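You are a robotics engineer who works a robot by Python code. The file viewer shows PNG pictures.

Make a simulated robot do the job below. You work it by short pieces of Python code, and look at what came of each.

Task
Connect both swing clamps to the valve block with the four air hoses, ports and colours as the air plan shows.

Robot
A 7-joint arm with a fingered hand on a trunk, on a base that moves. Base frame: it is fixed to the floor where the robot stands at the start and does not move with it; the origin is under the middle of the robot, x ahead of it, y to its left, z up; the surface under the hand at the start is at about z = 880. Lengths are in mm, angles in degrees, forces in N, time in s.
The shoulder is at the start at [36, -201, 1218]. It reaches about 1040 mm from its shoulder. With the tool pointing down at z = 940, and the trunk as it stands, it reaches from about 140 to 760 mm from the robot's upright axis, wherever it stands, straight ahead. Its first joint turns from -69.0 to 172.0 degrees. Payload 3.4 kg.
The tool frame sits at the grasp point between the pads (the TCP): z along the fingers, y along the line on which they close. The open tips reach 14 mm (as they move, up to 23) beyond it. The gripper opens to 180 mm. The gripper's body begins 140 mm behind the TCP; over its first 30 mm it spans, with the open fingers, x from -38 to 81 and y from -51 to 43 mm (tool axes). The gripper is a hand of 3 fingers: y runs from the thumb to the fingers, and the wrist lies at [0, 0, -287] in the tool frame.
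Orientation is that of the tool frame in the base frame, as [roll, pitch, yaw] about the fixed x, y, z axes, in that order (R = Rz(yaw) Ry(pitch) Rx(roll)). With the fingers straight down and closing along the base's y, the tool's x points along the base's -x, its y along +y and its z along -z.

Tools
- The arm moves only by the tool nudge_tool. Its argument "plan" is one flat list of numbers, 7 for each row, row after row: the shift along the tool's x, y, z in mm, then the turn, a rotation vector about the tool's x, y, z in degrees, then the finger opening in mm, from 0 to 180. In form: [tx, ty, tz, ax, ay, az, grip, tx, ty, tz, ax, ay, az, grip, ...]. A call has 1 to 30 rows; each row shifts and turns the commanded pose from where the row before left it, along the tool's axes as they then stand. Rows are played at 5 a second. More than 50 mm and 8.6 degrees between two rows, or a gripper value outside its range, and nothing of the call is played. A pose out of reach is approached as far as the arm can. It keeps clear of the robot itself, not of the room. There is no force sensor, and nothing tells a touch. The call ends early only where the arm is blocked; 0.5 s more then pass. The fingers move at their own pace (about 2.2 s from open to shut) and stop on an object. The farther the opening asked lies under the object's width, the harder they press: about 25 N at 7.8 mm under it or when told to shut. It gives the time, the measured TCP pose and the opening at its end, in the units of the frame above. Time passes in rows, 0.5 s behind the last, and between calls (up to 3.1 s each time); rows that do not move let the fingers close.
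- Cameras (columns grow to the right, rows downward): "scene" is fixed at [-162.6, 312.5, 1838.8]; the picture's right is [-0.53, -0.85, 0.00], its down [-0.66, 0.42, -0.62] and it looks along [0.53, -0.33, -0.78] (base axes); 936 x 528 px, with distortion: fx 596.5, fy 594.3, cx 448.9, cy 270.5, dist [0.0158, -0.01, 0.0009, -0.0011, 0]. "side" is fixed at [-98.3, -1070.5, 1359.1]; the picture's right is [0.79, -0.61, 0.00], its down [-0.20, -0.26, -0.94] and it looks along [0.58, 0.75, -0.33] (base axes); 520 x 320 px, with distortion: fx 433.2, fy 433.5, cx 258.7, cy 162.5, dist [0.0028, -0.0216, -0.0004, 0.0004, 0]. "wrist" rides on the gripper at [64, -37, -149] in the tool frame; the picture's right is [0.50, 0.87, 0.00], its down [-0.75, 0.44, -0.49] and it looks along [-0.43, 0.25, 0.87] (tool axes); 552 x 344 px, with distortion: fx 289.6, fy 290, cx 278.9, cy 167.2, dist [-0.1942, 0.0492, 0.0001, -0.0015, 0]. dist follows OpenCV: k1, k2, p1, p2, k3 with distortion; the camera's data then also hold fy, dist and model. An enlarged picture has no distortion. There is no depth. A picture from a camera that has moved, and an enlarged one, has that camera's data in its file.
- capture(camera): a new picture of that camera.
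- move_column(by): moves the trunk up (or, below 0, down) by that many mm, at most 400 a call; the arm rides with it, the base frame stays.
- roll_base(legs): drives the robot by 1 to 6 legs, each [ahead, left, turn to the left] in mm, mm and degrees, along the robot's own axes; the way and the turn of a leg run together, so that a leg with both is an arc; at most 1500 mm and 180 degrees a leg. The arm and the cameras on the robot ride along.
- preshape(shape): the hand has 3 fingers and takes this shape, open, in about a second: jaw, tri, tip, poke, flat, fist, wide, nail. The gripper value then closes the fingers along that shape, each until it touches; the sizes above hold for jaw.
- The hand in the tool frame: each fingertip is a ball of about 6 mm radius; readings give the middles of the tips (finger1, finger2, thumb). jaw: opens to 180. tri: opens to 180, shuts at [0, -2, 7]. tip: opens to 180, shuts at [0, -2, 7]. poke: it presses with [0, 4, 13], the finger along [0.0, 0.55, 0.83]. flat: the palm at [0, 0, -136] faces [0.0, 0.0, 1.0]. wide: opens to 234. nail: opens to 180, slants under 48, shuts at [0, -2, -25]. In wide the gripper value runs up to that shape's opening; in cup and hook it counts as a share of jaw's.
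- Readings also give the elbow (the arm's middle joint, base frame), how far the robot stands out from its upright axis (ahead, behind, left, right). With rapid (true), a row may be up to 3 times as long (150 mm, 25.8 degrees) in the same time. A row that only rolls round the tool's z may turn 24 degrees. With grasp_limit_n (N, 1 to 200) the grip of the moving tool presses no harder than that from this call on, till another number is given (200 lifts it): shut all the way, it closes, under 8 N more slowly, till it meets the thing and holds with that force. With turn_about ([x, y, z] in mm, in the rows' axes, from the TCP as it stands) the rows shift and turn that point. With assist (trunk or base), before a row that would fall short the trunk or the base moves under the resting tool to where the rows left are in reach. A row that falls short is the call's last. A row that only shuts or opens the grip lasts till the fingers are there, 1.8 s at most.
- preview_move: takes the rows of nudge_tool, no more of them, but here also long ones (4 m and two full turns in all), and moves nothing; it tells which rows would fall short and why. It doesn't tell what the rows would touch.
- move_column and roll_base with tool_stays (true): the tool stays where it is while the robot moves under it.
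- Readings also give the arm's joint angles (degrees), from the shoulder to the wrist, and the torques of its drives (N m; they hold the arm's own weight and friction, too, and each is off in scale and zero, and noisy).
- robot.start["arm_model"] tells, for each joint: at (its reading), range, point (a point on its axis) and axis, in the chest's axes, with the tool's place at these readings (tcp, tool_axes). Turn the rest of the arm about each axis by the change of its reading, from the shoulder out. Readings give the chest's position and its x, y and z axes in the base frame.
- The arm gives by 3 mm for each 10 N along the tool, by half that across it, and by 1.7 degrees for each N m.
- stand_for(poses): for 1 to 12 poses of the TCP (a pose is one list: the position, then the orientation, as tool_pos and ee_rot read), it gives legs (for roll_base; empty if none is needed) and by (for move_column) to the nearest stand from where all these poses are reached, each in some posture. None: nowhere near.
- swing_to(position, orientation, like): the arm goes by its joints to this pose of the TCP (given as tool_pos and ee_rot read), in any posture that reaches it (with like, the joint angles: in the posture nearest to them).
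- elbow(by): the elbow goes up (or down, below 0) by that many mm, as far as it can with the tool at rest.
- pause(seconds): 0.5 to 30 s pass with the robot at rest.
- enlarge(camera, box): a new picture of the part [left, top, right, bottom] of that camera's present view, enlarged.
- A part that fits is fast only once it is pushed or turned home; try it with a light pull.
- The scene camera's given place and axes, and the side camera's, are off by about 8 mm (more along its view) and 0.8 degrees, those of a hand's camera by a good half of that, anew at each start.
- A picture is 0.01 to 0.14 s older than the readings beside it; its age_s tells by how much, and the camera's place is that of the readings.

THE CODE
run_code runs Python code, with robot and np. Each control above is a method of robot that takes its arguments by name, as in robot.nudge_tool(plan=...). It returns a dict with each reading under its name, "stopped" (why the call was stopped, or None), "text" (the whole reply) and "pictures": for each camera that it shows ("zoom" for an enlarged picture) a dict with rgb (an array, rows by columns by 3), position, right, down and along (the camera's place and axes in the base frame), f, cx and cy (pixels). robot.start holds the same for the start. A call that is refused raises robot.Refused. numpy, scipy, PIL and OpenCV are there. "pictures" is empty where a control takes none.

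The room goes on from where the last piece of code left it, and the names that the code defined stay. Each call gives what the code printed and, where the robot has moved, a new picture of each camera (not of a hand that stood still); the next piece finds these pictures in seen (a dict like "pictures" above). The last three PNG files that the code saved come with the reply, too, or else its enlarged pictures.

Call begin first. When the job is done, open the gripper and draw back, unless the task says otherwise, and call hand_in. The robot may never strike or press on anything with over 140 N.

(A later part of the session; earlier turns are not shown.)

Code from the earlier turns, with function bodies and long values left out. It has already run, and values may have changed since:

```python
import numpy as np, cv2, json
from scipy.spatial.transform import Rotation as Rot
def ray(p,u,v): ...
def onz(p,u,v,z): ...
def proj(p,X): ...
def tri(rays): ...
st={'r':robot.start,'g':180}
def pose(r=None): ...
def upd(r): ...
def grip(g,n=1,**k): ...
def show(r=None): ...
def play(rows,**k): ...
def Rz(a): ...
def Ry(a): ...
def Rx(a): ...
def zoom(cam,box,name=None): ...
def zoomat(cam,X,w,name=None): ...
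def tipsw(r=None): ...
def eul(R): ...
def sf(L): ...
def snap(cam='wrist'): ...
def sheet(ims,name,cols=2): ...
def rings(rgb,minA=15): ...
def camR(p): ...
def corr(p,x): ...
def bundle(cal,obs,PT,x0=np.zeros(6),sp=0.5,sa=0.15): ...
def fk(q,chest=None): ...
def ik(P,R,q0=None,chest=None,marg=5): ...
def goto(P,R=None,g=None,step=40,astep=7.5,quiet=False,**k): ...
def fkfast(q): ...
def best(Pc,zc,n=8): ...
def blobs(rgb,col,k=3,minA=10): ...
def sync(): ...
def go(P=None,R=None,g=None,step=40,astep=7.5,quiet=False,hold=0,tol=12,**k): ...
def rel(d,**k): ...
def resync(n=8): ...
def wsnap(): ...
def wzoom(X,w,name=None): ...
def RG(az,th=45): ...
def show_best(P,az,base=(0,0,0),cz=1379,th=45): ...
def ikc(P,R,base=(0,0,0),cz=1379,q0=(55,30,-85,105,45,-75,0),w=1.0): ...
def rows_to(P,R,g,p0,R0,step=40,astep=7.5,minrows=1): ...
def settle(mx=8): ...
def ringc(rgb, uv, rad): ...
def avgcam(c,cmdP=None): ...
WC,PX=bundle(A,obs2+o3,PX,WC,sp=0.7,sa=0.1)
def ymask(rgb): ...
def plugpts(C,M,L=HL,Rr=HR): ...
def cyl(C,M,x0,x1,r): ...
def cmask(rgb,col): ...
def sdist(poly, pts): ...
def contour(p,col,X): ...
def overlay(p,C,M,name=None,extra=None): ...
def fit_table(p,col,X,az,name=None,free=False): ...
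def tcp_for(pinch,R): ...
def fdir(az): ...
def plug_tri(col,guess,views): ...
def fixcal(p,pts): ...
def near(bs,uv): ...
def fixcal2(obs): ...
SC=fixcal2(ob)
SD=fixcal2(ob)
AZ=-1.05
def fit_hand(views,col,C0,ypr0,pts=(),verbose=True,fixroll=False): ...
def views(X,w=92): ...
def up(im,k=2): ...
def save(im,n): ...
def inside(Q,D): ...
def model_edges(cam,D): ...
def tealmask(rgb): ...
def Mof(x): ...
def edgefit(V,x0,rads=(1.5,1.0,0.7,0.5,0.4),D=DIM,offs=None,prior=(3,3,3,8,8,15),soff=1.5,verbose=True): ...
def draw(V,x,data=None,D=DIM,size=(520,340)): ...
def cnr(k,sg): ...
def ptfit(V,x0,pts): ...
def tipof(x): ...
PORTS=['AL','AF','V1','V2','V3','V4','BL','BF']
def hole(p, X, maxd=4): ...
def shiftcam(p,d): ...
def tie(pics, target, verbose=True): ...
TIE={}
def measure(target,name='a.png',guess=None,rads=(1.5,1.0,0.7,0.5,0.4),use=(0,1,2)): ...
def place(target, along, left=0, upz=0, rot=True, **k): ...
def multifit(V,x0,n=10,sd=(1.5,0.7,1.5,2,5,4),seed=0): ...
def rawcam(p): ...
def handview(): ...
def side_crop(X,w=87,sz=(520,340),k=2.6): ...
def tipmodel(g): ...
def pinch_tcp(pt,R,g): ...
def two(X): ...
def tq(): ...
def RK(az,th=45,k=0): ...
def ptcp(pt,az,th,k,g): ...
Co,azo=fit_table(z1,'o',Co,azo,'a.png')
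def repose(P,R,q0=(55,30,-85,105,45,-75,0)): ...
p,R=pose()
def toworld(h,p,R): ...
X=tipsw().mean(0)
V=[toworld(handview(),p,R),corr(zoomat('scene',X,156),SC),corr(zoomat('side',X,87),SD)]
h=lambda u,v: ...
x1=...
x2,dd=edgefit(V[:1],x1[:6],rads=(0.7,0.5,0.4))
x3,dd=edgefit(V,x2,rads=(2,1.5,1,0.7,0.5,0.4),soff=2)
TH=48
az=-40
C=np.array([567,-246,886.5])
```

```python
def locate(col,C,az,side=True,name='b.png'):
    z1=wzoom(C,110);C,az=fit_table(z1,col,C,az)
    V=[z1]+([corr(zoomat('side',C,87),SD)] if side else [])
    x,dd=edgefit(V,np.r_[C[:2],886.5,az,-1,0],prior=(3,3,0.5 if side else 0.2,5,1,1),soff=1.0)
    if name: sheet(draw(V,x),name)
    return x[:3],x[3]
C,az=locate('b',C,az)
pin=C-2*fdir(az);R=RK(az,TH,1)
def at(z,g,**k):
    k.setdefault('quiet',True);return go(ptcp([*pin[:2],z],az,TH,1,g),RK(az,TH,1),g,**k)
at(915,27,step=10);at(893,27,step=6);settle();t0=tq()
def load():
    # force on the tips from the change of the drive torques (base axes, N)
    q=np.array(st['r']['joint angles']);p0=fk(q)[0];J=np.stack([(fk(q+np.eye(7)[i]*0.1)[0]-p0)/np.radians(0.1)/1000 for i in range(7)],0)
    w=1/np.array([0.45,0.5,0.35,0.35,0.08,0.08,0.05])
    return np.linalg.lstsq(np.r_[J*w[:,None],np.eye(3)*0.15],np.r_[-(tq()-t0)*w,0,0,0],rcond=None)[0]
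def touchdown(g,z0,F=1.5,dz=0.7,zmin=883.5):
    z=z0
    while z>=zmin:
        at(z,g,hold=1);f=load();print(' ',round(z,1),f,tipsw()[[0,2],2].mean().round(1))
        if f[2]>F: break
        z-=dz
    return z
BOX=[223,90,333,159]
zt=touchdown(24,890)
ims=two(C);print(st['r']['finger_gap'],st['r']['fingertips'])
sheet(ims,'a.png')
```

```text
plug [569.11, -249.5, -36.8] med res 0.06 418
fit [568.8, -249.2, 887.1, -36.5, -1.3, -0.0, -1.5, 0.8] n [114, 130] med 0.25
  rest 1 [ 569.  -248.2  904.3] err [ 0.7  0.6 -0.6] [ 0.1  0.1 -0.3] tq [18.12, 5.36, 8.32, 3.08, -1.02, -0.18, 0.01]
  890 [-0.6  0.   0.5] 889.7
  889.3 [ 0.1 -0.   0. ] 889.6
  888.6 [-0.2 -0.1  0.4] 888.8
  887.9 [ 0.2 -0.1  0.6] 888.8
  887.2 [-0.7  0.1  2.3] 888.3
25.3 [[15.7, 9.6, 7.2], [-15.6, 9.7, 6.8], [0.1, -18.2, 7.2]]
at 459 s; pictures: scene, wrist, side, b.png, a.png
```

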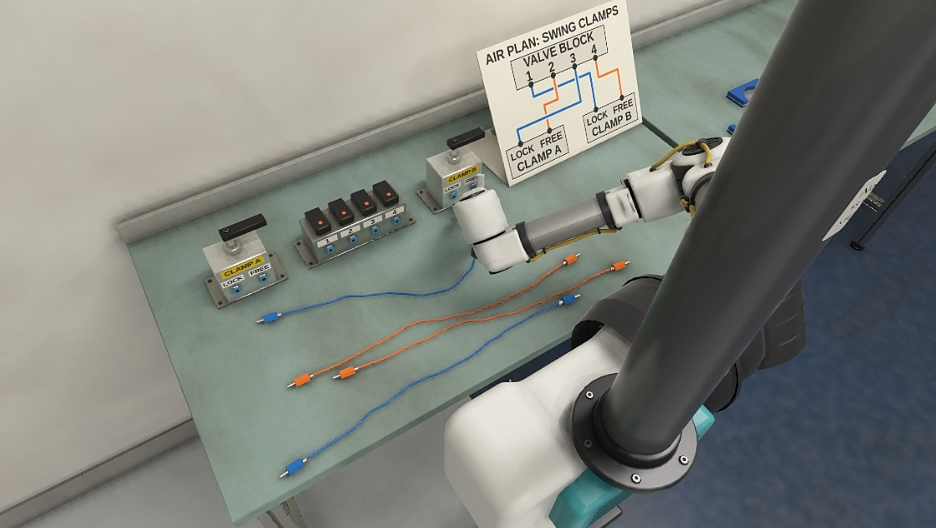

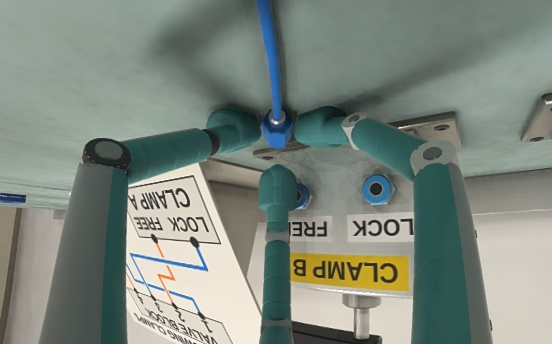

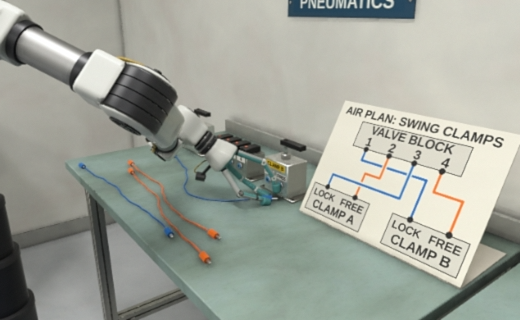

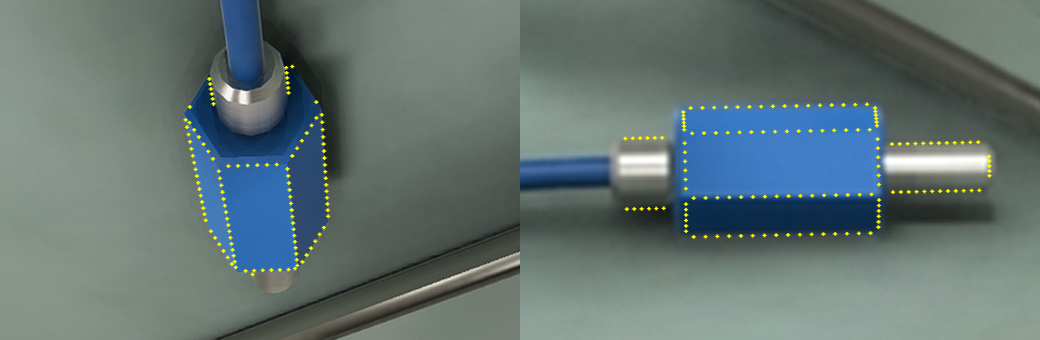

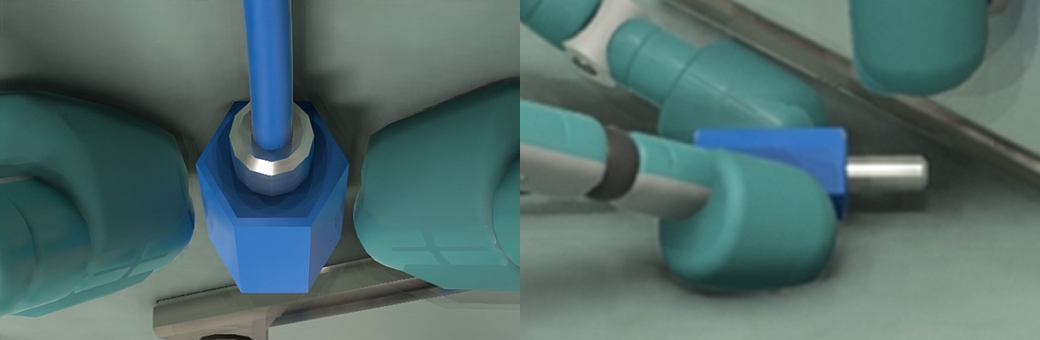

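```python
at(900,30,step=6);rel([-20,15,50],step=12,quiet=True)
go([450,-330,1100],RG(-150,0),step=25,astep=5);settle(3)
ims=[]
for sh in ['tri','wide','flat','poke','fist']:
    r=upd(robot.preshape(shape=sh));print(sh,r['finger_gap'],r['fingertips'])
    for g in [180,90,40,15,0]:
        r=grip(g,4 if g<180 else 6,grasp_limit_n=200);r=upd(robot.pause(seconds=1));print('   ',g,r['finger_gap'],r['fingertips'])
        if g in (90,15): ims.append(side_crop(pose()[0]+[0,0,60],200,(345,300),0.9))
sheet(ims[:10],'a.png',cols=4)
upd(robot.preshape(shape='jaw'));go(g=40,hold=10,quiet=True)
```

```text
at [ 450.3 -330.  1099.3] err [ 0.3  0.  -0.7] [ 0.1 -0.  -0.1] q [ 80.  73. -76. 110.  89. -96.   7.] gap 31.2
  rest 1 [ 450.4 -330.  1099.4] err [ 0.4  0.  -0.6] [ 0.1 -0.  -0.1] tq [16.61, 2.34, 9.87, 0.25, -0.81, 0.05, 0.0]
tri 178.9 [[82.3, 48.8, 7.2], [-82.5, 48.2, 6.6], [0.1, -96.0, 6.5]]
    180 179.0 [[83.2, 47.8, 7.2], [-82.5, 48.2, 6.6], [0.1, -96.0, 6.5]]
    90 89.1 [[43.6, 25.8, 8.1], [-44.1, 25.2, 7.5], [-0.3, -51.0, 6.8]]
    40 40.1 [[21.9, 13.5, 7.1], [-22.6, 13.4, 6.9], [-0.4, -25.4, 6.7]]
    15 14.8 [[12.5, 7.3, 7.6], [-12.0, 7.1, 7.0], [-0.3, -13.4, 6.8]]
    0 0.1 [[4.3, 4.0, 6.9], [-3.6, 3.9, 6.8], [-0.1, -2.2, 6.5]]
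wide 217.3 [[104.2, 60.4, -6.7], [-103.7, 59.2, -7.2], [0.0, -116.2, -4.8]]
    180 179.1 [[84.7, 48.4, 7.0], [-83.1, 47.5, 7.1], [-0.4, -95.8, 7.6]]
    90 89.7 [[44.0, 25.4, 7.0], [-44.5, 26.3, 7.7], [-0.3, -51.6, 7.4]]
    40 38.9 [[21.9, 12.8, 7.5], [-23.0, 13.5, 7.2], [0.0, -26.2, 6.9]]
    15 15.7 [[10.1, 6.4, 7.5], [-12.0, 6.7, 7.2], [0.2, -13.9, 7.1]]
    0 0.1 [[5.0, 2.6, 7.1], [-1.7, 5.9, 6.7], [0.1, -1.1, 6.1]]
flat 0.1 [[1.2, 9.2, 21.2], [-4.2, -0.1, 20.3], [0.2, 76.1, -17.0]]
    180 0.1 [[-1.8, 7.8, 20.8], [-0.6, -2.5, 20.2], [-0.2, 79.0, -20.2]]
    90 0.1 [[-1.8, 7.8, 20.8], [-0.6, -2.5, 20.2], [-0.2, 79.0, -20.2]]
    40 0.1 [[-1.8, 7.8, 20.8], [-0.6, -2.5, 20.2], [-0.2, 79.0, -20.2]]
    15 0.1 [[-1.8, 7.8, 20.8], [-0.6, -2.5, 20.2], [-0.2, 79.0, -20.2]]
    0 0.1 [[-1.8, 7.8, 20.8], [-0.6, -2.5, 20.2], [-0.2, 79.0, -20.2]]
poke 0.1 [[12.2, 7.0, -43.8], [-12.5, 6.2, -43.8], [0.3, 6.1, 7.2]]
    180 0.1 [[14.8, 8.2, -46.5], [-13.4, 6.9, -47.9], [-0.5, 0.0, 6.3]]
    90 0.1 [[14.8, 8.2, -46.5], [-13.4, 6.9, -47.9], [-0.5, 0.0, 6.3]]
    40 0.1 [[14.8, 8.2, -46.5], [-13.4, 6.9, -47.9], [-0.5, 0.0, 6.3]]
    15 0.1 [[14.8, 8.2, -46.5], [-13.4, 6.9, -47.9], [-0.5, 0.0, 6.3]]
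    0 0.1 [[14.8, 8.2, -46.5], [-13.4, 6.9, -47.9], [-0.5, 0.0, 6.3]]
fist 0.1 [[-41.2, -32.6, -103.7], [34.6, -20.8, -138.0], [0.3, 69.7, -20.1]]
    180 0.1 [[-41.1, -33.0, -104.6], [33.9, -19.9, -139.7], [0.6, 72.0, -22.3]]
    90 0.1 [[-40.0, -31.9, -104.7], [32.9, -19.5, -140.6], [-0.4, 71.1, -21.3]]
    40 0.1 [[-40.0, -31.9, -104.7], [34.3, -20.2, -139.8], [-0.4, 71.1, -21.3]]
    15 0.1 [[-40.1, -33.5, -105.2], [33.7, -19.0, -141.2], [-0.4, 71.1, -21.3]]
    0 0.1 [[-40.1, -33.5, -105.2], [34.4, -20.2, -139.6], [-0.4, 71.1, -21.3]]
at 584 s; pictures: scene, wrist, side, a.png
```

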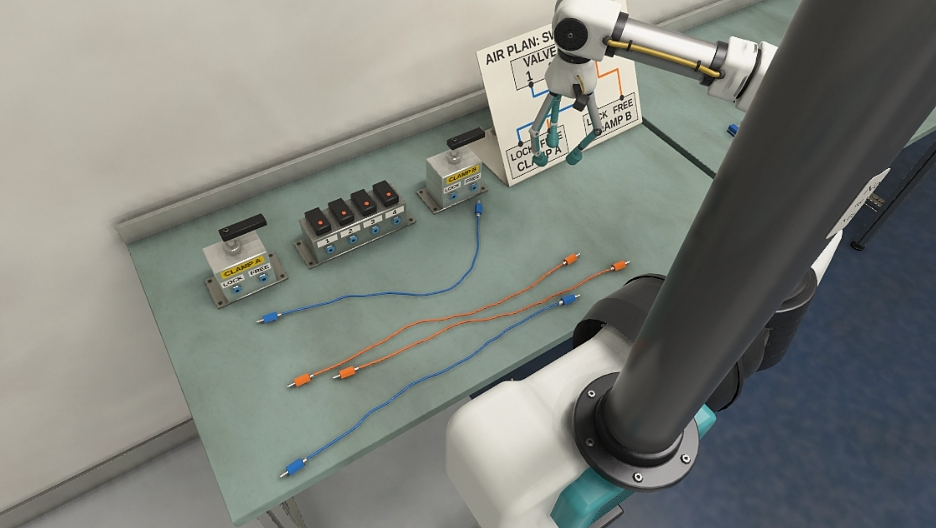

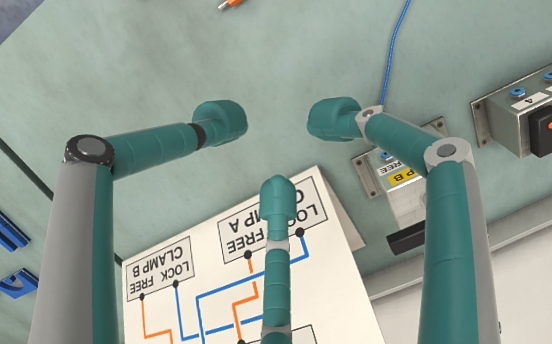

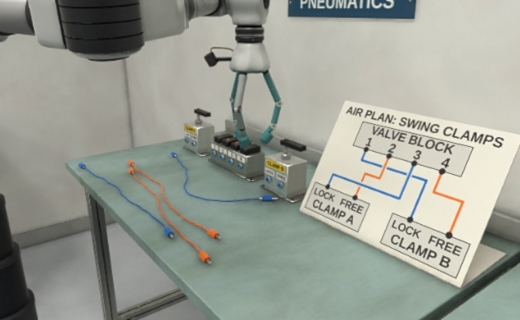

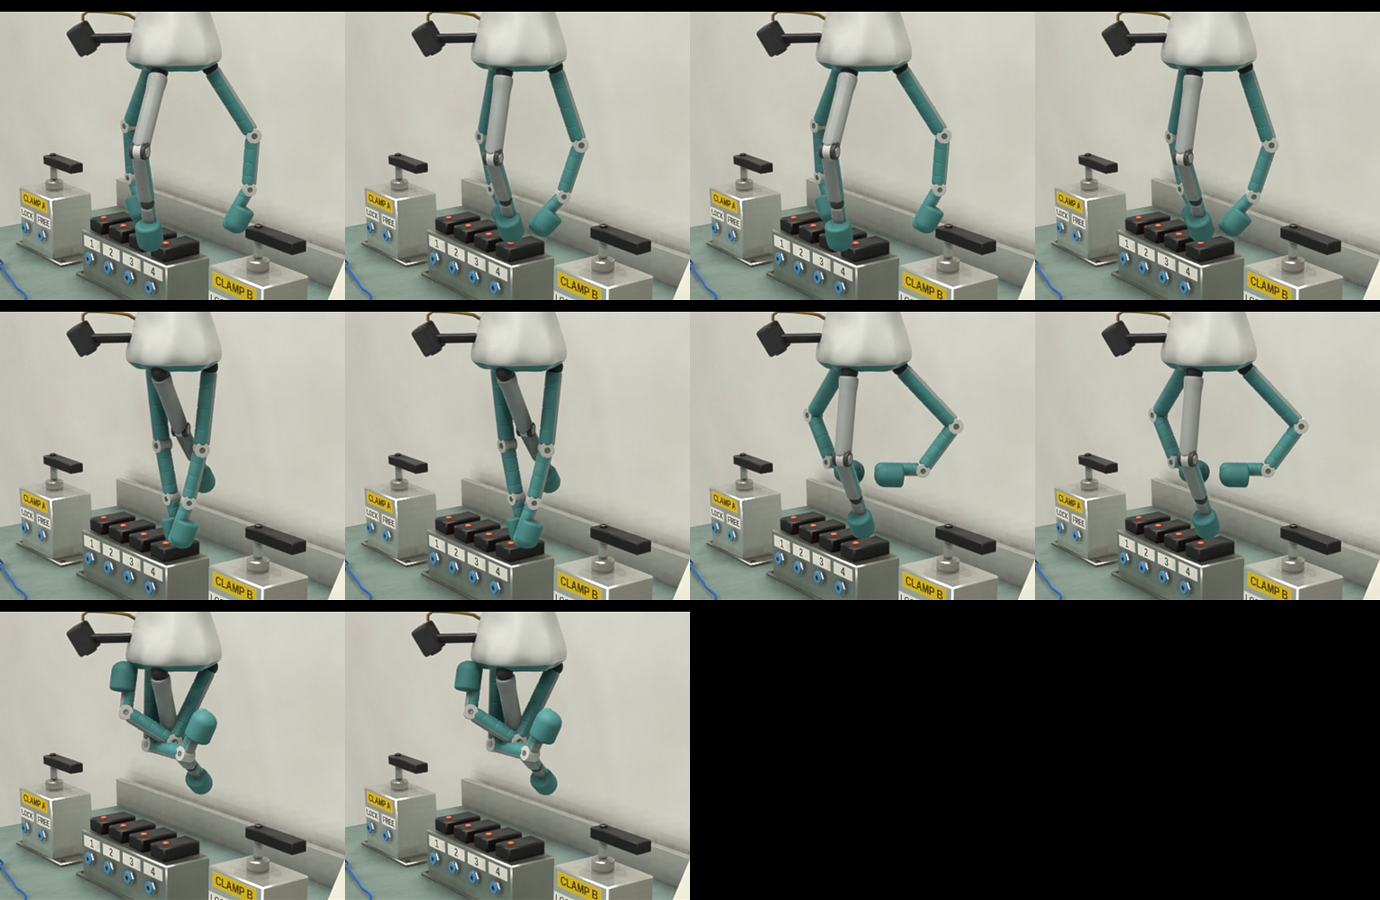

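```python
TH=45
go([470,-240,1020],RK(az,25,1),30,step=20,astep=5,quiet=True)
go(ptcp(C+[0,0,55]-25*fdir(az),az,TH,1,30),RK(az,TH,1),step=15,astep=4,quiet=True)
pin=C-3*fdir(az)
at(915,27,step=10);at(893,27,step=6);settle();t0=tq()
zt=touchdown(24,890)
def inhand(x0=None,name=None,n=4):
    # plug pose from the wrist camera alone, in world axes with the commanded tool pose
    P,R=st['cmd'];v=toworld(handview(),P,R);x=multifit([v],x0,n=n,sd=(2,0.7,0.7,3,3,5))
    T=np.array(st['r']['fingertips'])@R.T+P
    print('balls in plug frame',((T-x[:3])@Rz(x[3])@Ry(x[4])).round(1).tolist(),'ypr',x[3:6])
    return x,draw([v],x)[0]
x,im=inhand(np.r_[C,az,0,0]);ims=[im,side_crop(C)]
at(zt-2,17,hold=6,grasp_limit_n=6);print(load(),st['r']['finger_gap'],st['r']['fingertips'])
x,im=inhand(x);ims+=[im,side_crop(C)]
rel([0,0,10],step=3,hold=1,quiet=True);print(load(),st['r']['finger_gap'],st['r']['fingertips'])
x,im=inhand(x+[0,0,9,0,0,0]);ims+=[im,side_crop(C)]
sheet(ims,'a.png')
```

```text
rest 1 [ 567.5 -248.3  904.8] err [-0.5  0.3 -0. ] [ 0.4 -0.  -0. ] tq [18.49, 5.22, 8.46, 3.01, -1.01, -0.15, -0.01]
  890 [-0.7  0.   0.5] 891.7
  889.3 [-0.2  0.2 -0.1] 891.0
  888.6 [-1.   0.3  0.8] 889.3
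  887.9 [ 0.6 -0.1 -0.2] 889.0
  887.2 [-0.7 -0.4  2.4] 888.5
  92 [567.8, -247.9, 885.5, -36.4, -0.3, -0.4]
  59 [575.0, -253.2, 885.9, -36.3, -3.3, -0.4]
  32 [567.1, -251.3, 884.3, -39.3, -3.7, 3.2]
balls in plug frame [[-1.2, 15.3, 2.0], [17.6, -1.2, 21.1], [-1.2, -15.8, 1.7]] ypr [-36.4  -0.3  -0.4]
[-0.3 -0.4  4.1] 17.6 [[11.3, 8.2, 7.6], [-6.6, 3.7, 4.3], [0.2, -13.6, 6.0]]
  48 [569.4, -248.7, 884.8, -37.6, -3.9, 3.2]
  46 [569.8, -249.0, 884.8, -37.3, -4.6, 3.4]
  37 [563.2, -247.5, 883.7, -37.0, 0.4, -1.5]
balls in plug frame [[-1.8, 12.0, 1.2], [6.3, -0.7, 12.4], [-3.3, -12.5, 1.5]] ypr [-37.6  -3.9   3.2]
[-0.1  0.1 -0.2] 19.0 [[12.2, 6.6, 7.2], [-9.5, 4.2, 5.2], [0.1, -15.4, 6.5]]
  57 [566.6, -246.4, 894.5, -35.9, -6.6, 7.1]
  57 [566.4, -246.3, 894.6, -35.9, -6.5, 7.2]
  39 [570.8, -247.6, 893.2, -45.3, -6.8, 2.0]
balls in plug frame [[0.7, 10.9, 0.5], [13.1, -2.2, 13.0], [-0.4, -14.2, 0.7]] ypr [-35.9  -6.6   7.1]
at 603 s; pictures: scene, wrist, side, a.png
```

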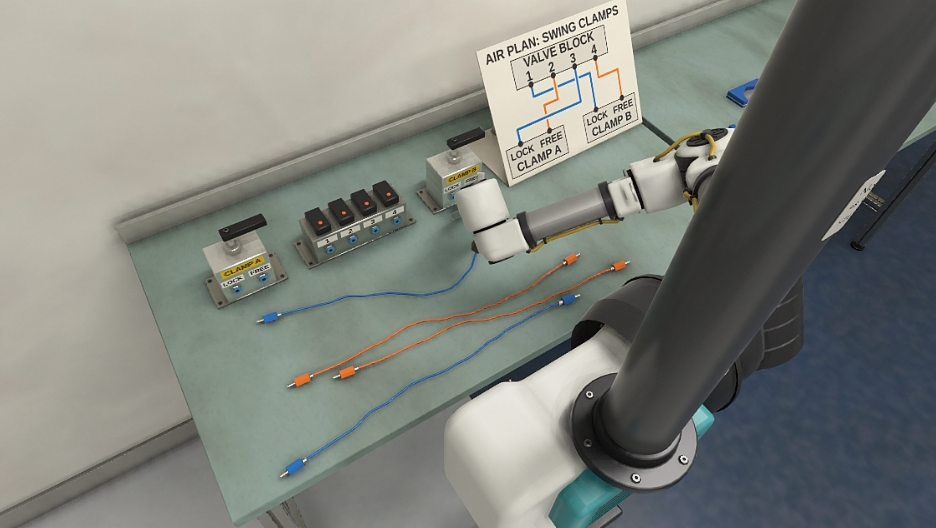

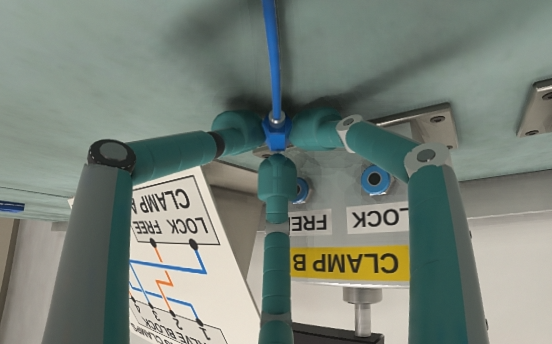

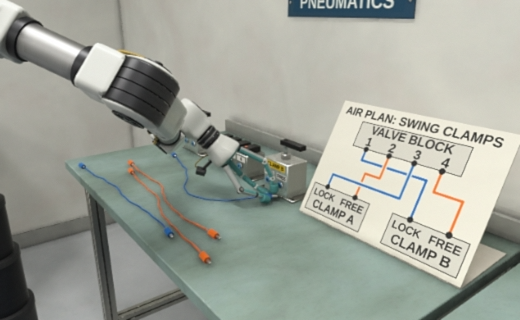

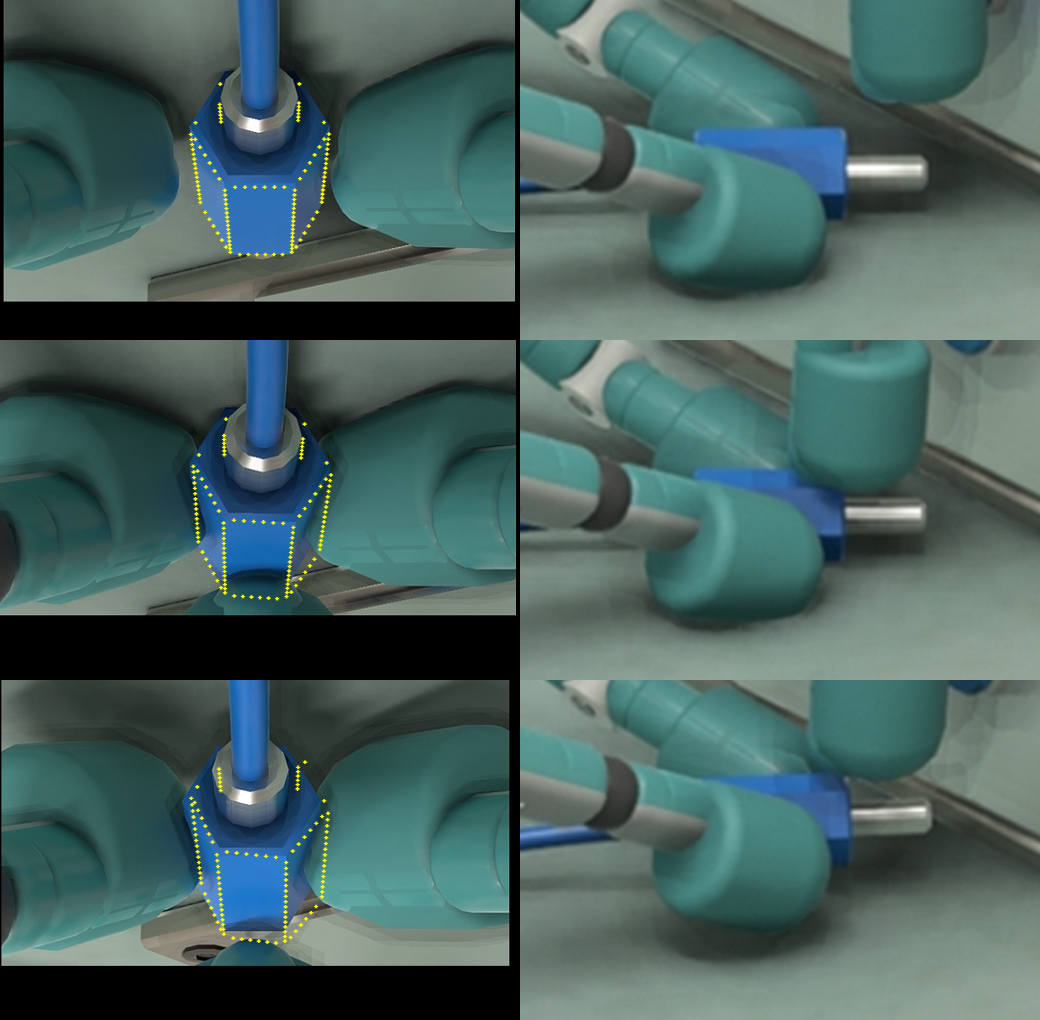

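```python
ims=two(C)
upd(robot.pause(seconds=15));show();ims+=two(C)
rel([-3,2,12],step=4,hold=1,quiet=True);show();ims+=two(C+[-3,2,12])
sheet(ims,'a.png')
```

```text
t 617.8 pos [567.7, -248.5, 905.2] rot [153.4, 37.5, 104.2] gap 18.8 tips [[12.2, 6.6, 7.2], [-9.5, 4.2, 5.2], [0.1, -15.4, 6.5]] q [59.6, 52.8, -99.3, 106.9, 14.5, -78.3, 54.2]
t 619.6 pos [564.6, -246.7, 915.6] rot [153.4, 37.5, 104.2] gap 18.8 tips [[12.2, 6.6, 7.2], [-9.5, 4.2, 5.2], [0.1, -15.4, 6.5]] q [60.1, 53.5, -98.6, 108.8, 15.2, -79.7, 53.6]
at 620 s; pictures: scene, wrist, side, a.png
```

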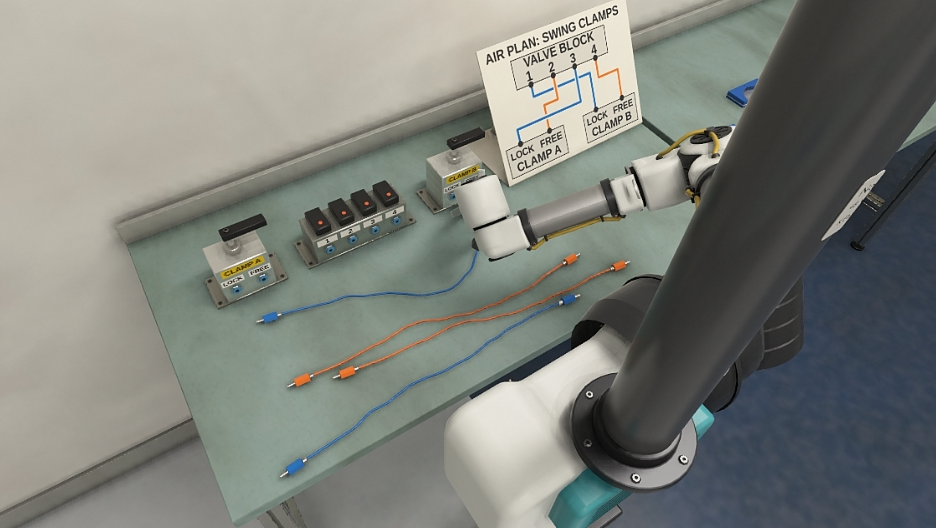

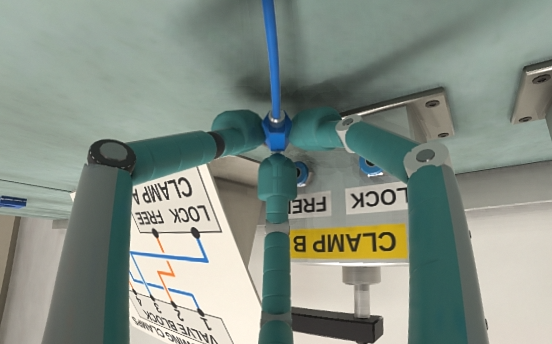

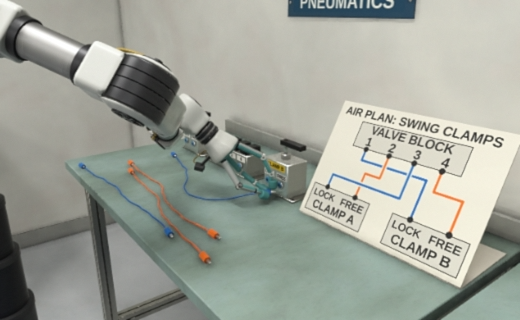

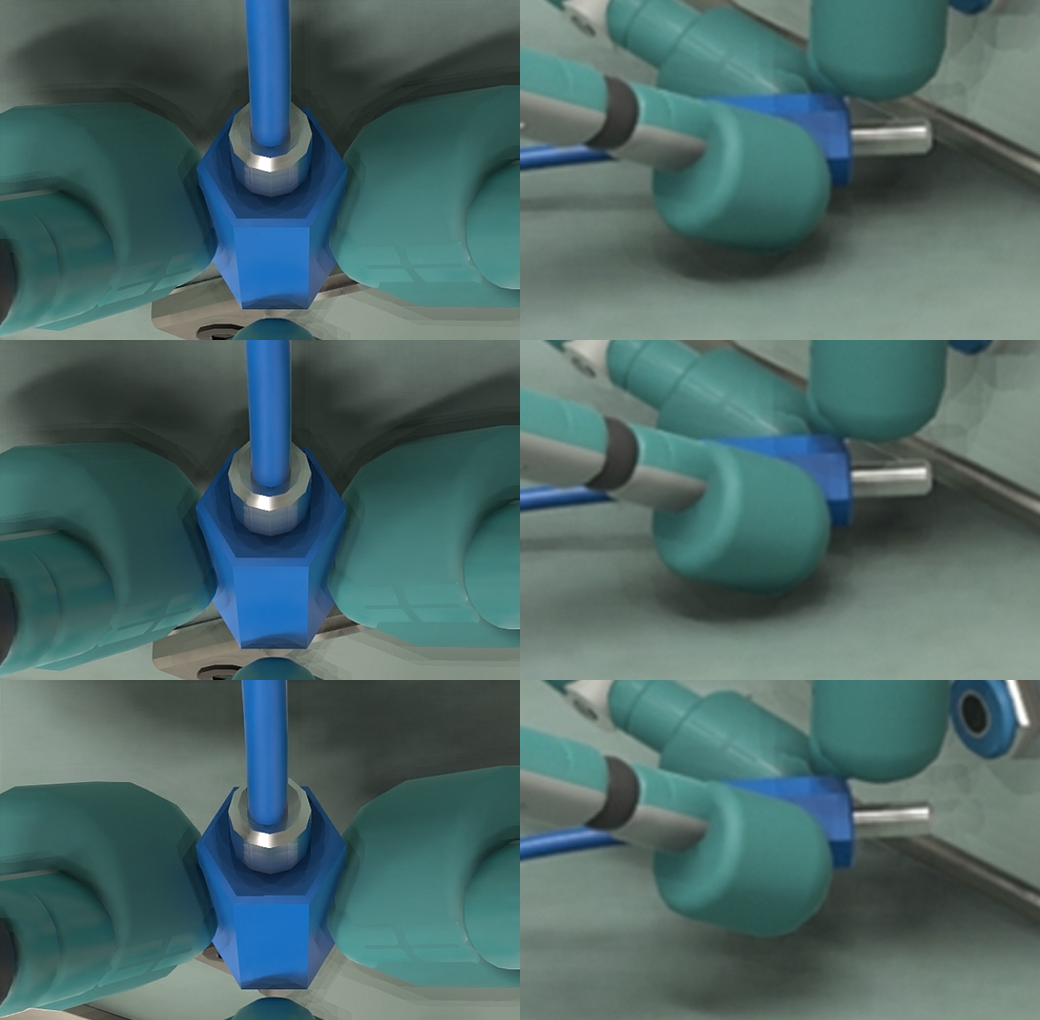

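```python
P,R=st['cmd'];G=st['g']
# first guess of the plug in the hand
x0=np.r_[P+RG(az,TH)@[0,6.8,6.5]+[0,0,-1.5]+1*fdir(az),az,-4,0]
V=[toworld(handview(),P,R),corr(zoomat('side',x0[:3],87),SD)]
x=multifit(V,x0,n=10,sd=(2,1,1,2,3,3));sheet(draw(V,x),'b.png')
st['inC']=R.T@(x[:3]-P);st['inM']=R.T@Mof(x)
print(((np.array(st['r']['fingertips'])-st['inC'])@st['inM']).round(1))
def measure(target,name='a.png',use=(0,1,2),n=8,sd=(1.2,0.7,1.0,2,3,3),upd_=True):
    P,R=st['cmd'];C=P+R@st['inC'];M=R@st['inM']
    x0=np.r_[C,Rot.from_matrix(M).as_euler('ZYX',degrees=True)]
    w0=wsnap();V=[wzoom(x0[:3],100)];pics=[w0]
    for nme in PORTS:
        if np.linalg.norm(PX[nme]-PX[target])<60 and hole(w0,PX[nme]) is not None: pics.append(wzoom(PX[nme],100))
    d,u=tie(pics,target);V[0]=shiftcam(V[0],d);info=[(d.round(1).tolist(),u)]
    for cam,cc,w in (('scene',SC,156),('side',SD,87)):
        z=corr(zoomat(cam,(x0[:3]+PX[target])/2,w),cc);d,u=tie([z],target)
        if (cam,target) not in TIE or target in u: TIE[cam,target]=d
        V.append(shiftcam(z,TIE[cam,target]));info.append((TIE[cam,target].round(1).tolist(),u))
    print(info)
    st['V']=V;Vu=[V[i] for i in use]
    x=multifit(Vu,x0,n=n,sd=sd)
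    sheet(draw(Vu,x,size=(520,400)),name)
    if upd_: st['inC']=R.T@(x[:3]-P);st['inM']=R.T@Mof(x)
    st['x']=x
    e=Rz(-AZ)@(tipof(x)-PX[target]);print('tip-port (along,left,up)',e,'yaw err',round(x[3]-AZ,1),'nose down',round(x[4],1))
    return x
place('BL',-24,left=-15,upz=-6,step=8,astep=3);settle();print(st['r']['elbow'])
x=measure('BL',use=(0,2))
```

```text
94 [565.7, -246.5, 906.3, -35.4, -2.5, 3.7, 0.1, -0.4]
  91 [566.1, -246.3, 905.2, -36.8, -7.4, 7.6, 0.1, 0.0]
  88 [562.2, -245.3, 905.8, -33.1, -3.8, -2.1, 0.1, -0.3]
[[ -2.1  11.4   0.1]
 [  9.3  -0.9  14.3]
 [ -3.4 -13.6   1.9]]
at [ 550.6 -219.6  925.2] err [ 1.9 -0.3  0.3] [ 0.1 -0.2 -0.1] q [  63.   67. -104.  115.   10.  -49.   30.] gap 18.7
  rest 1 [ 550.7 -219.7  925.4] err [ 2.  -0.4  0.5] [ 0.4 -0.1  0.1] tq [15.33, 6.16, 8.27, 3.06, -0.88, 0.06, 0.02]
[117.3, -437.9, 1281.6]
[([-0.2, -0.1, -0.6], ['BF']), ([0.0, 0.0, 0.0], []), ([-0.1, 0.2, 0.2], ['BL', 'BF'])]
  109 [550.5, -219.7, 914.0, -2.9, 2.2, -0.4, -0.1, -0.0]
  105 [551.8, -219.6, 912.9, -3.7, -1.9, 1.0, 0.0, 0.1]
  104 [547.1, -219.1, 912.8, -2.3, -1.1, 4.5, 0.0, 0.1]
tip-port (along,left,up) [-24.  -16.6  -6.8] yaw err -1.8 nose down 2.2
at 627 s; pictures: scene, wrist, side, b.png, a.png
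```

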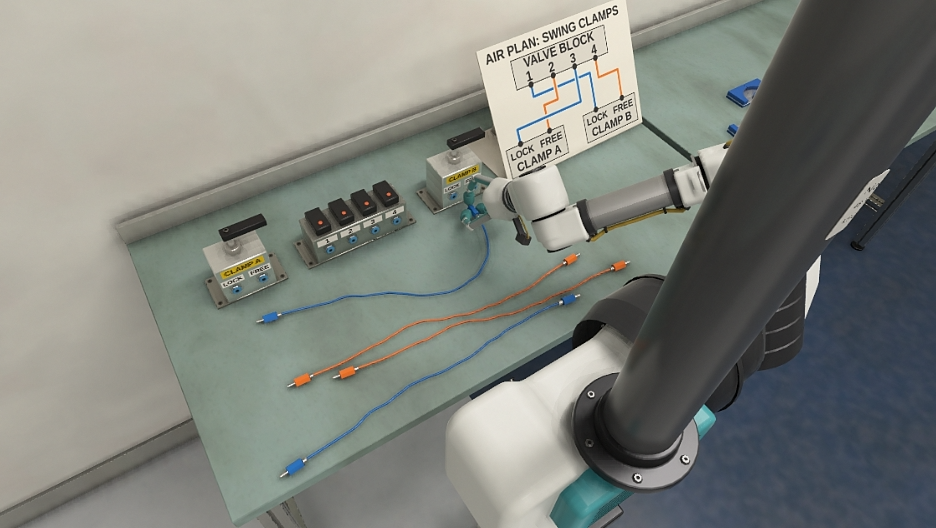

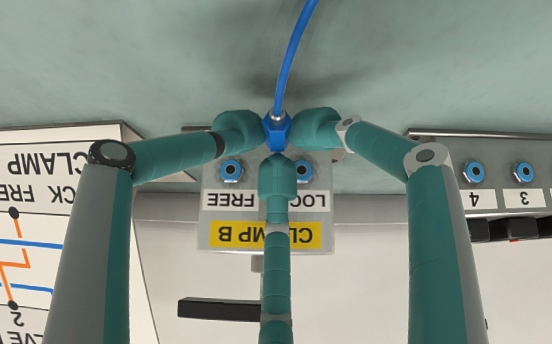

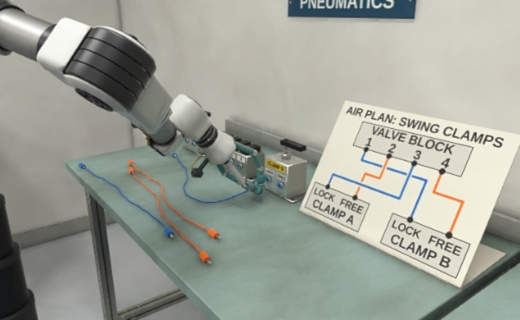

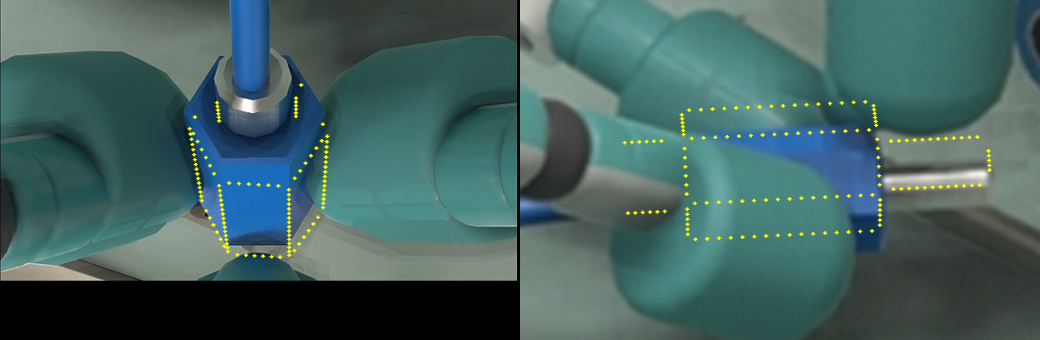

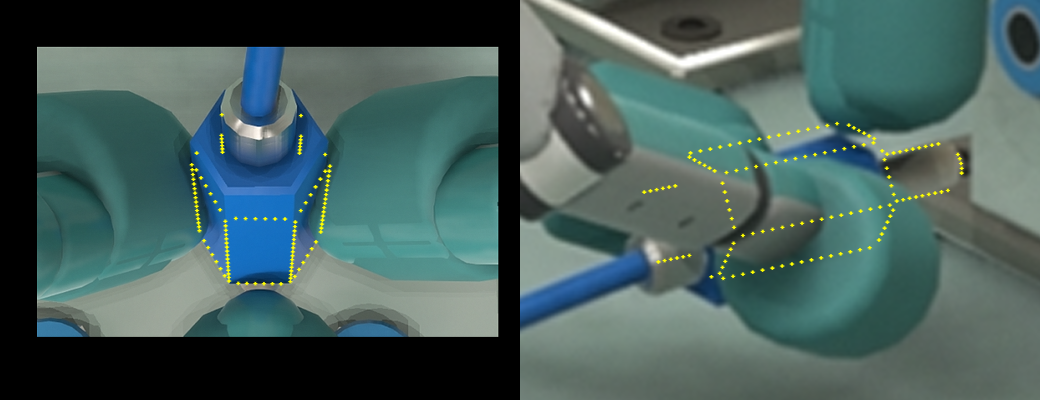

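```python
V=st['V']
def crop(p,X,k,sz=(1000,700)):
    c=proj(p,X)[0];q=dict(p);A_=np.array([[k,0,sz[0]/2-k*c[0]],[0,k,sz[1]/2-k*c[1]]])
    q['rgb']=cv2.warpAffine(p['rgb'],A_,sz,flags=cv2.INTER_CUBIC);q['f']=p['f']*k;q['cx']=p['cx']*k+A_[0,2];q['cy']=p['cy']*k+A_[1,2];return q
W=[crop(V[0],x[:3],2.6),crop(V[1],x[:3],5),crop(V[2],x[:3],6)]
for w,n in zip(W,'abc'): save(w['rgb'],n+'.png')
```

```text
at 627 s; pictures: a.png, b.png, c.png
```

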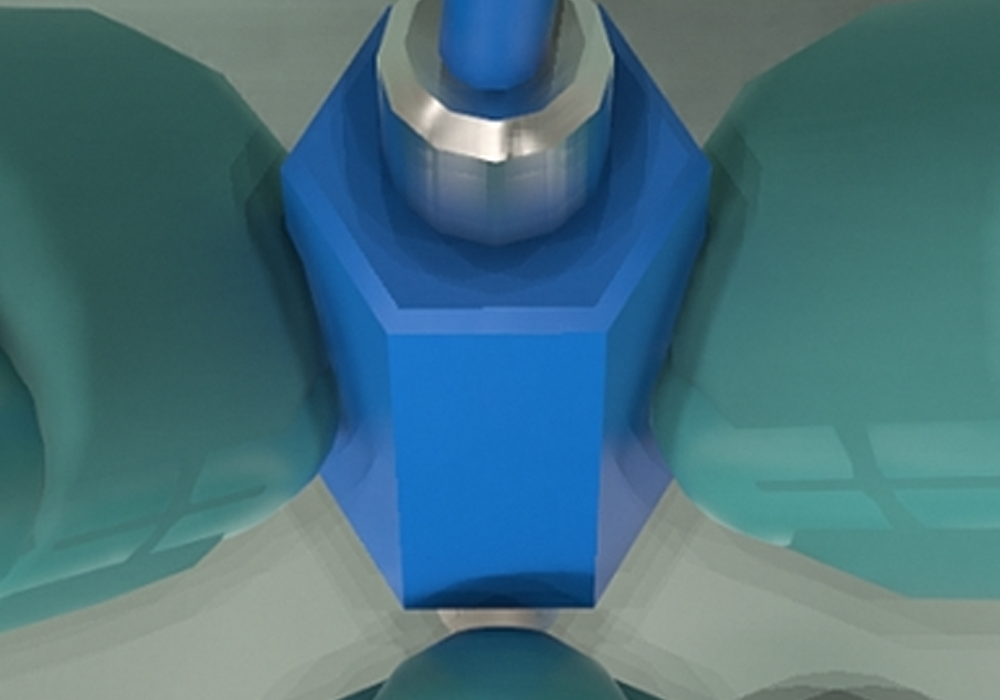

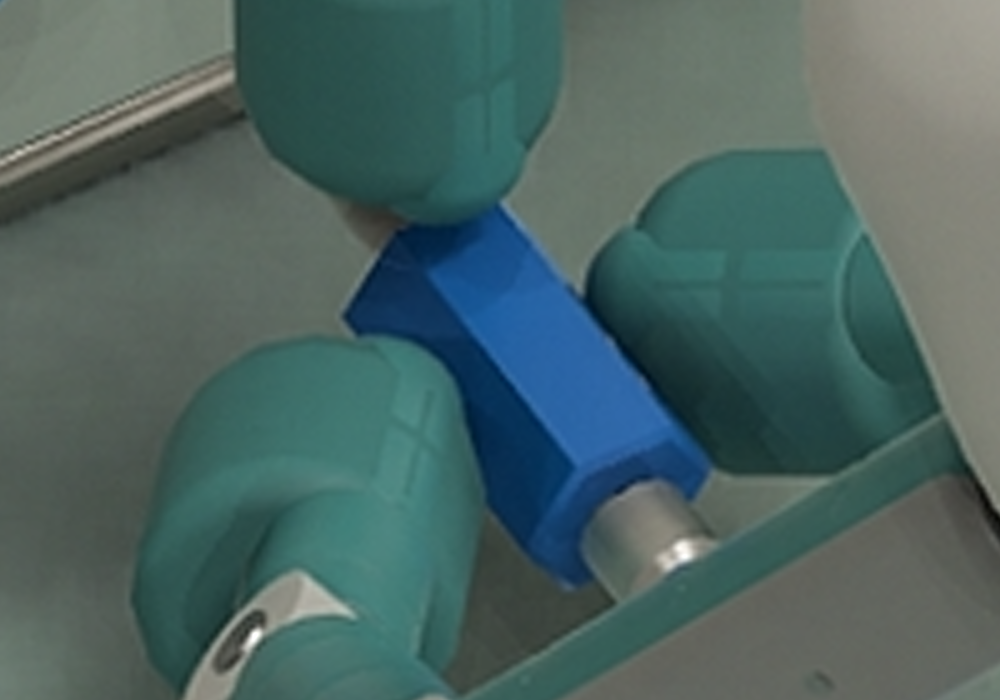

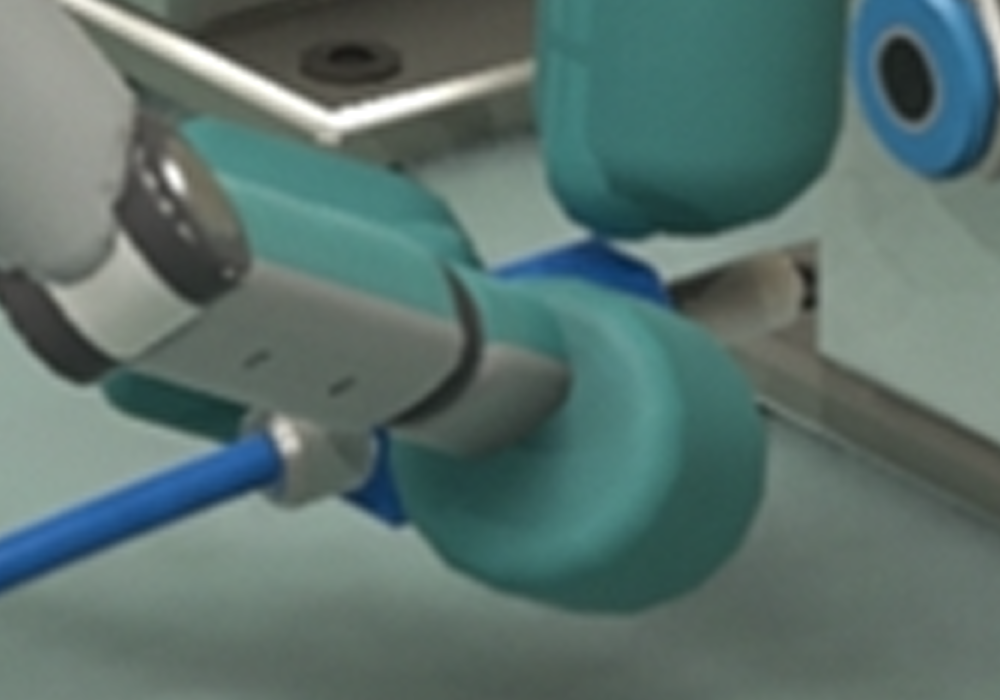

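```python
def inside(Q,D):
    x,y,z=Q[...,0],Q[...,1],Q[...,2];r=np.hypot(y,z)
    a=np.radians([30,90,150]);h=np.max(np.abs(y[...,None]*np.cos(a)+z[...,None]*np.sin(a)),-1)
    return ((np.abs(x)<12.9)&(h<6.92-np.clip(np.abs(x)-12,0,9)*0.9))|((x>0)&(x<D['tip'])&(r<2.8))|((x<0)&(x>-20.3)&(r<D['fr']-0.25))|((x<0)&(x>-45)&(r<2))
xp=ptfit(W,x,[(0,cnr(1,-1),(606,332)),(0,cnr(2,-1),(387,334)),(0,cnr(0,-1),(712,165)),(0,cnr(3,-1),(283,173)),(0,cnr(1,1),(594,608)),(0,cnr(2,1),(404,609)),
 (1,cnr(1,-1),(578,465)),(1,cnr(2,-1),(676,425)),(1,cnr(0,1),(343,317)),(1,cnr(3,-1),(712,468)),(2,cnr(1,1),(596,238)),(2,[-21,0,0],(266,460)),(2,cnr(4,-1),(398,526))])
x,dd=edgefit(V,xp,rads=(0.6,0.4,0.3),offs=xp[6:],soff=0.6)
sheet(draw(V,x,size=(520,400)),'a.png')
P,R=st['cmd'];st['inC']=R.T@(x[:3]-P);st['inM']=R.T@Mof(x)
print(((np.array(st['r']['fingertips'])-st['inC'])@st['inM']).round(1),Rz(-AZ)@(tipof(x)-PX['BL']))
```

```text
ptfit [ 549.1 -219.8  913.4   -2.5   -4.3   -0.4    1.3    1.8    1.     1.4] [ 0.   0.1 -0.1 -0.1  0.1  0.1 -0.1 -0.3 -0.   0.  -0.1 -0.1 -0.2 -0.  -0.2 -0.2  0.2  0.2  0.1 -0.2 -0.2 -0.2 -0.1 -0.   0.3  0.1]
fit [549.3, -219.8, 913.3, -2.4, -4.2, -1.2, 1.1, 1.5, 0.7, 1.3] n [95, 77, 46] med 0.25
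[[ -1.1  12.2   1.5]
 [ 11.6  -0.8  13.9]
 [ -1.8 -13.1   1.5]] [-25.3 -16.5  -4.6]
at 627 s; pictures: a.png
```

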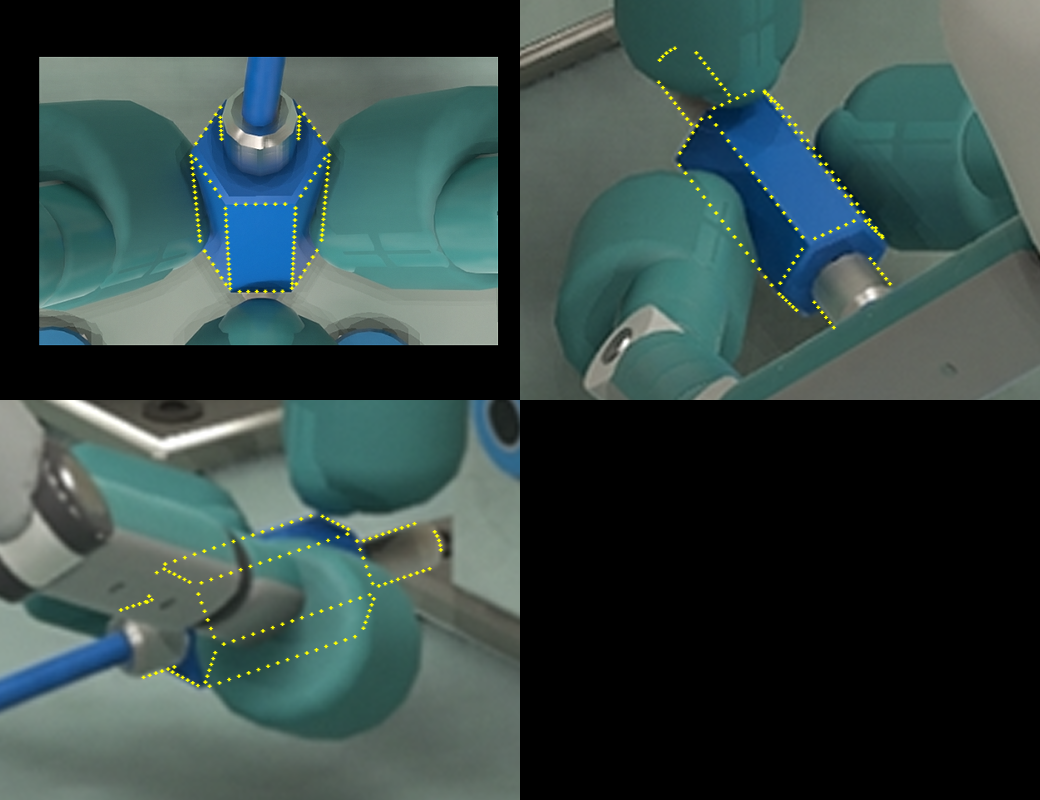

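```python
def hole(p,X,maxd=4,dbg=False):
    mm=p['f']/((X-p['position'])@p['along'])
    if mm<0: return None
    uv=proj(p,X)[0];r=int(12*mm)+2;H,W=p['rgb'].shape[:2]
    x0,y0,x1,y1=max(0,int(uv[0])-r),max(0,int(uv[1])-r),min(W,int(uv[0])+r),min(H,int(uv[1])+r)
    if x1-x0<6 or y1-y0<6: return None
    k=max(1,int(np.ceil(8/mm)));a=cv2.resize(p['rgb'][y0:y1,x0:x1],None,fx=k,fy=k,interpolation=cv2.INTER_CUBIC).astype(float)
    d=X-p['position'];ex=np.pi*9*(mm*k)**2*abs(d[0])/np.linalg.norm(d)
    for thr in (75,60,48):
        m=((a.max(2)<thr)&(a[...,2]-a[...,0]<28)).astype(np.uint8);n,l,s,c=cv2.connectedComponentsWithStats(m)
        for i in range(1,n):
            q=(c[i]+.5)/k-.5+[x0,y0]
            if not(0.55<s[i,4]/ex<1.35) or np.linalg.norm(q-uv)>maxd*mm: continue
            mi=(l==i).astype(np.uint8);kk=lambda t:cv2.getStructuringElement(cv2.MORPH_ELLIPSE,(int(t*mm*k)*2+1,)*2)
            ring=(cv2.dilate(mi,kk(1.8))-cv2.dilate(mi,kk(1.1)))>0
            fr=((a[...,2]-a[...,0]>35)&(a[...,2]>a[...,1]*1.1))[ring].mean()
            if dbg: print(thr,s[i,4]/ex,fr)
            if fr>0.8: return q
    return None
def resid(p,n):
    q=hole(p,PX[n])
    if q is None: return None
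    mm=p['f']/((PX[n]-p['position'])@p['along']);return ((q-proj(p,PX[n])[0])/mm).round(2).tolist()
w0=wsnap()
for n in ['BF','BL','V4','V3']: print(n,'full',resid(w0,n),'zoom',resid(wzoom(PX[n],100),n),'scene',resid(V[1],n),'side',resid(V[2],n))
place('BL',-7,step=6,astep=2);settle()
x=measure('BL',sd=(0.7,0.4,0.6,1,1.5,1.5))
```

```text
BF full [0.19, 1.14] zoom [0.48, 1.56] scene None side [0.05, 0.07]
BL full None zoom None scene [0.65, 1.04] side [0.01, 0.01]
V4 full [0.04, 1.0] zoom None scene [0.45, 0.85] side [-0.68, -0.53]
V3 full [0.22, 0.92] zoom None scene None side None
at [ 568.  -201.4  929.8] err [-0.   2.3 -1.6] [ 0.2 -0.1  0.1] q [  67.   64. -104.  114.   21.  -50.   22.] gap 18.8
  rest 1 [ 568.1 -203.7  931. ] err [ 0.1  0.  -0.4] [ 0.2 -0.1  0.1] tq [16.65, 5.1, 8.69, 2.48, -0.9, 0.11, 0.0]
[([0.0, 0.0, 0.0], []), ([0.0, 0.0, 0.0], []), ([-0.0, 0.1, 0.2], ['BL', 'BF'])]
  69 [567.8, -204.2, 919.7, -3.1, -1.3, -0.8, 0.0, -0.0, 0.0, -0.2]
  66 [567.9, -204.3, 919.7, -2.8, -0.7, 3.9, 0.1, 0.0, 0.1, -0.2]
  65 [567.3, -204.7, 920.1, -2.6, 0.3, 1.0, -0.1, 0.2, 0.1, -0.4]
tip-port (along,left,up) [-7.  -0.8  0.5] yaw err -2.1 nose down -1.3
at 632 s; pictures: scene, wrist, side, a.png
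```

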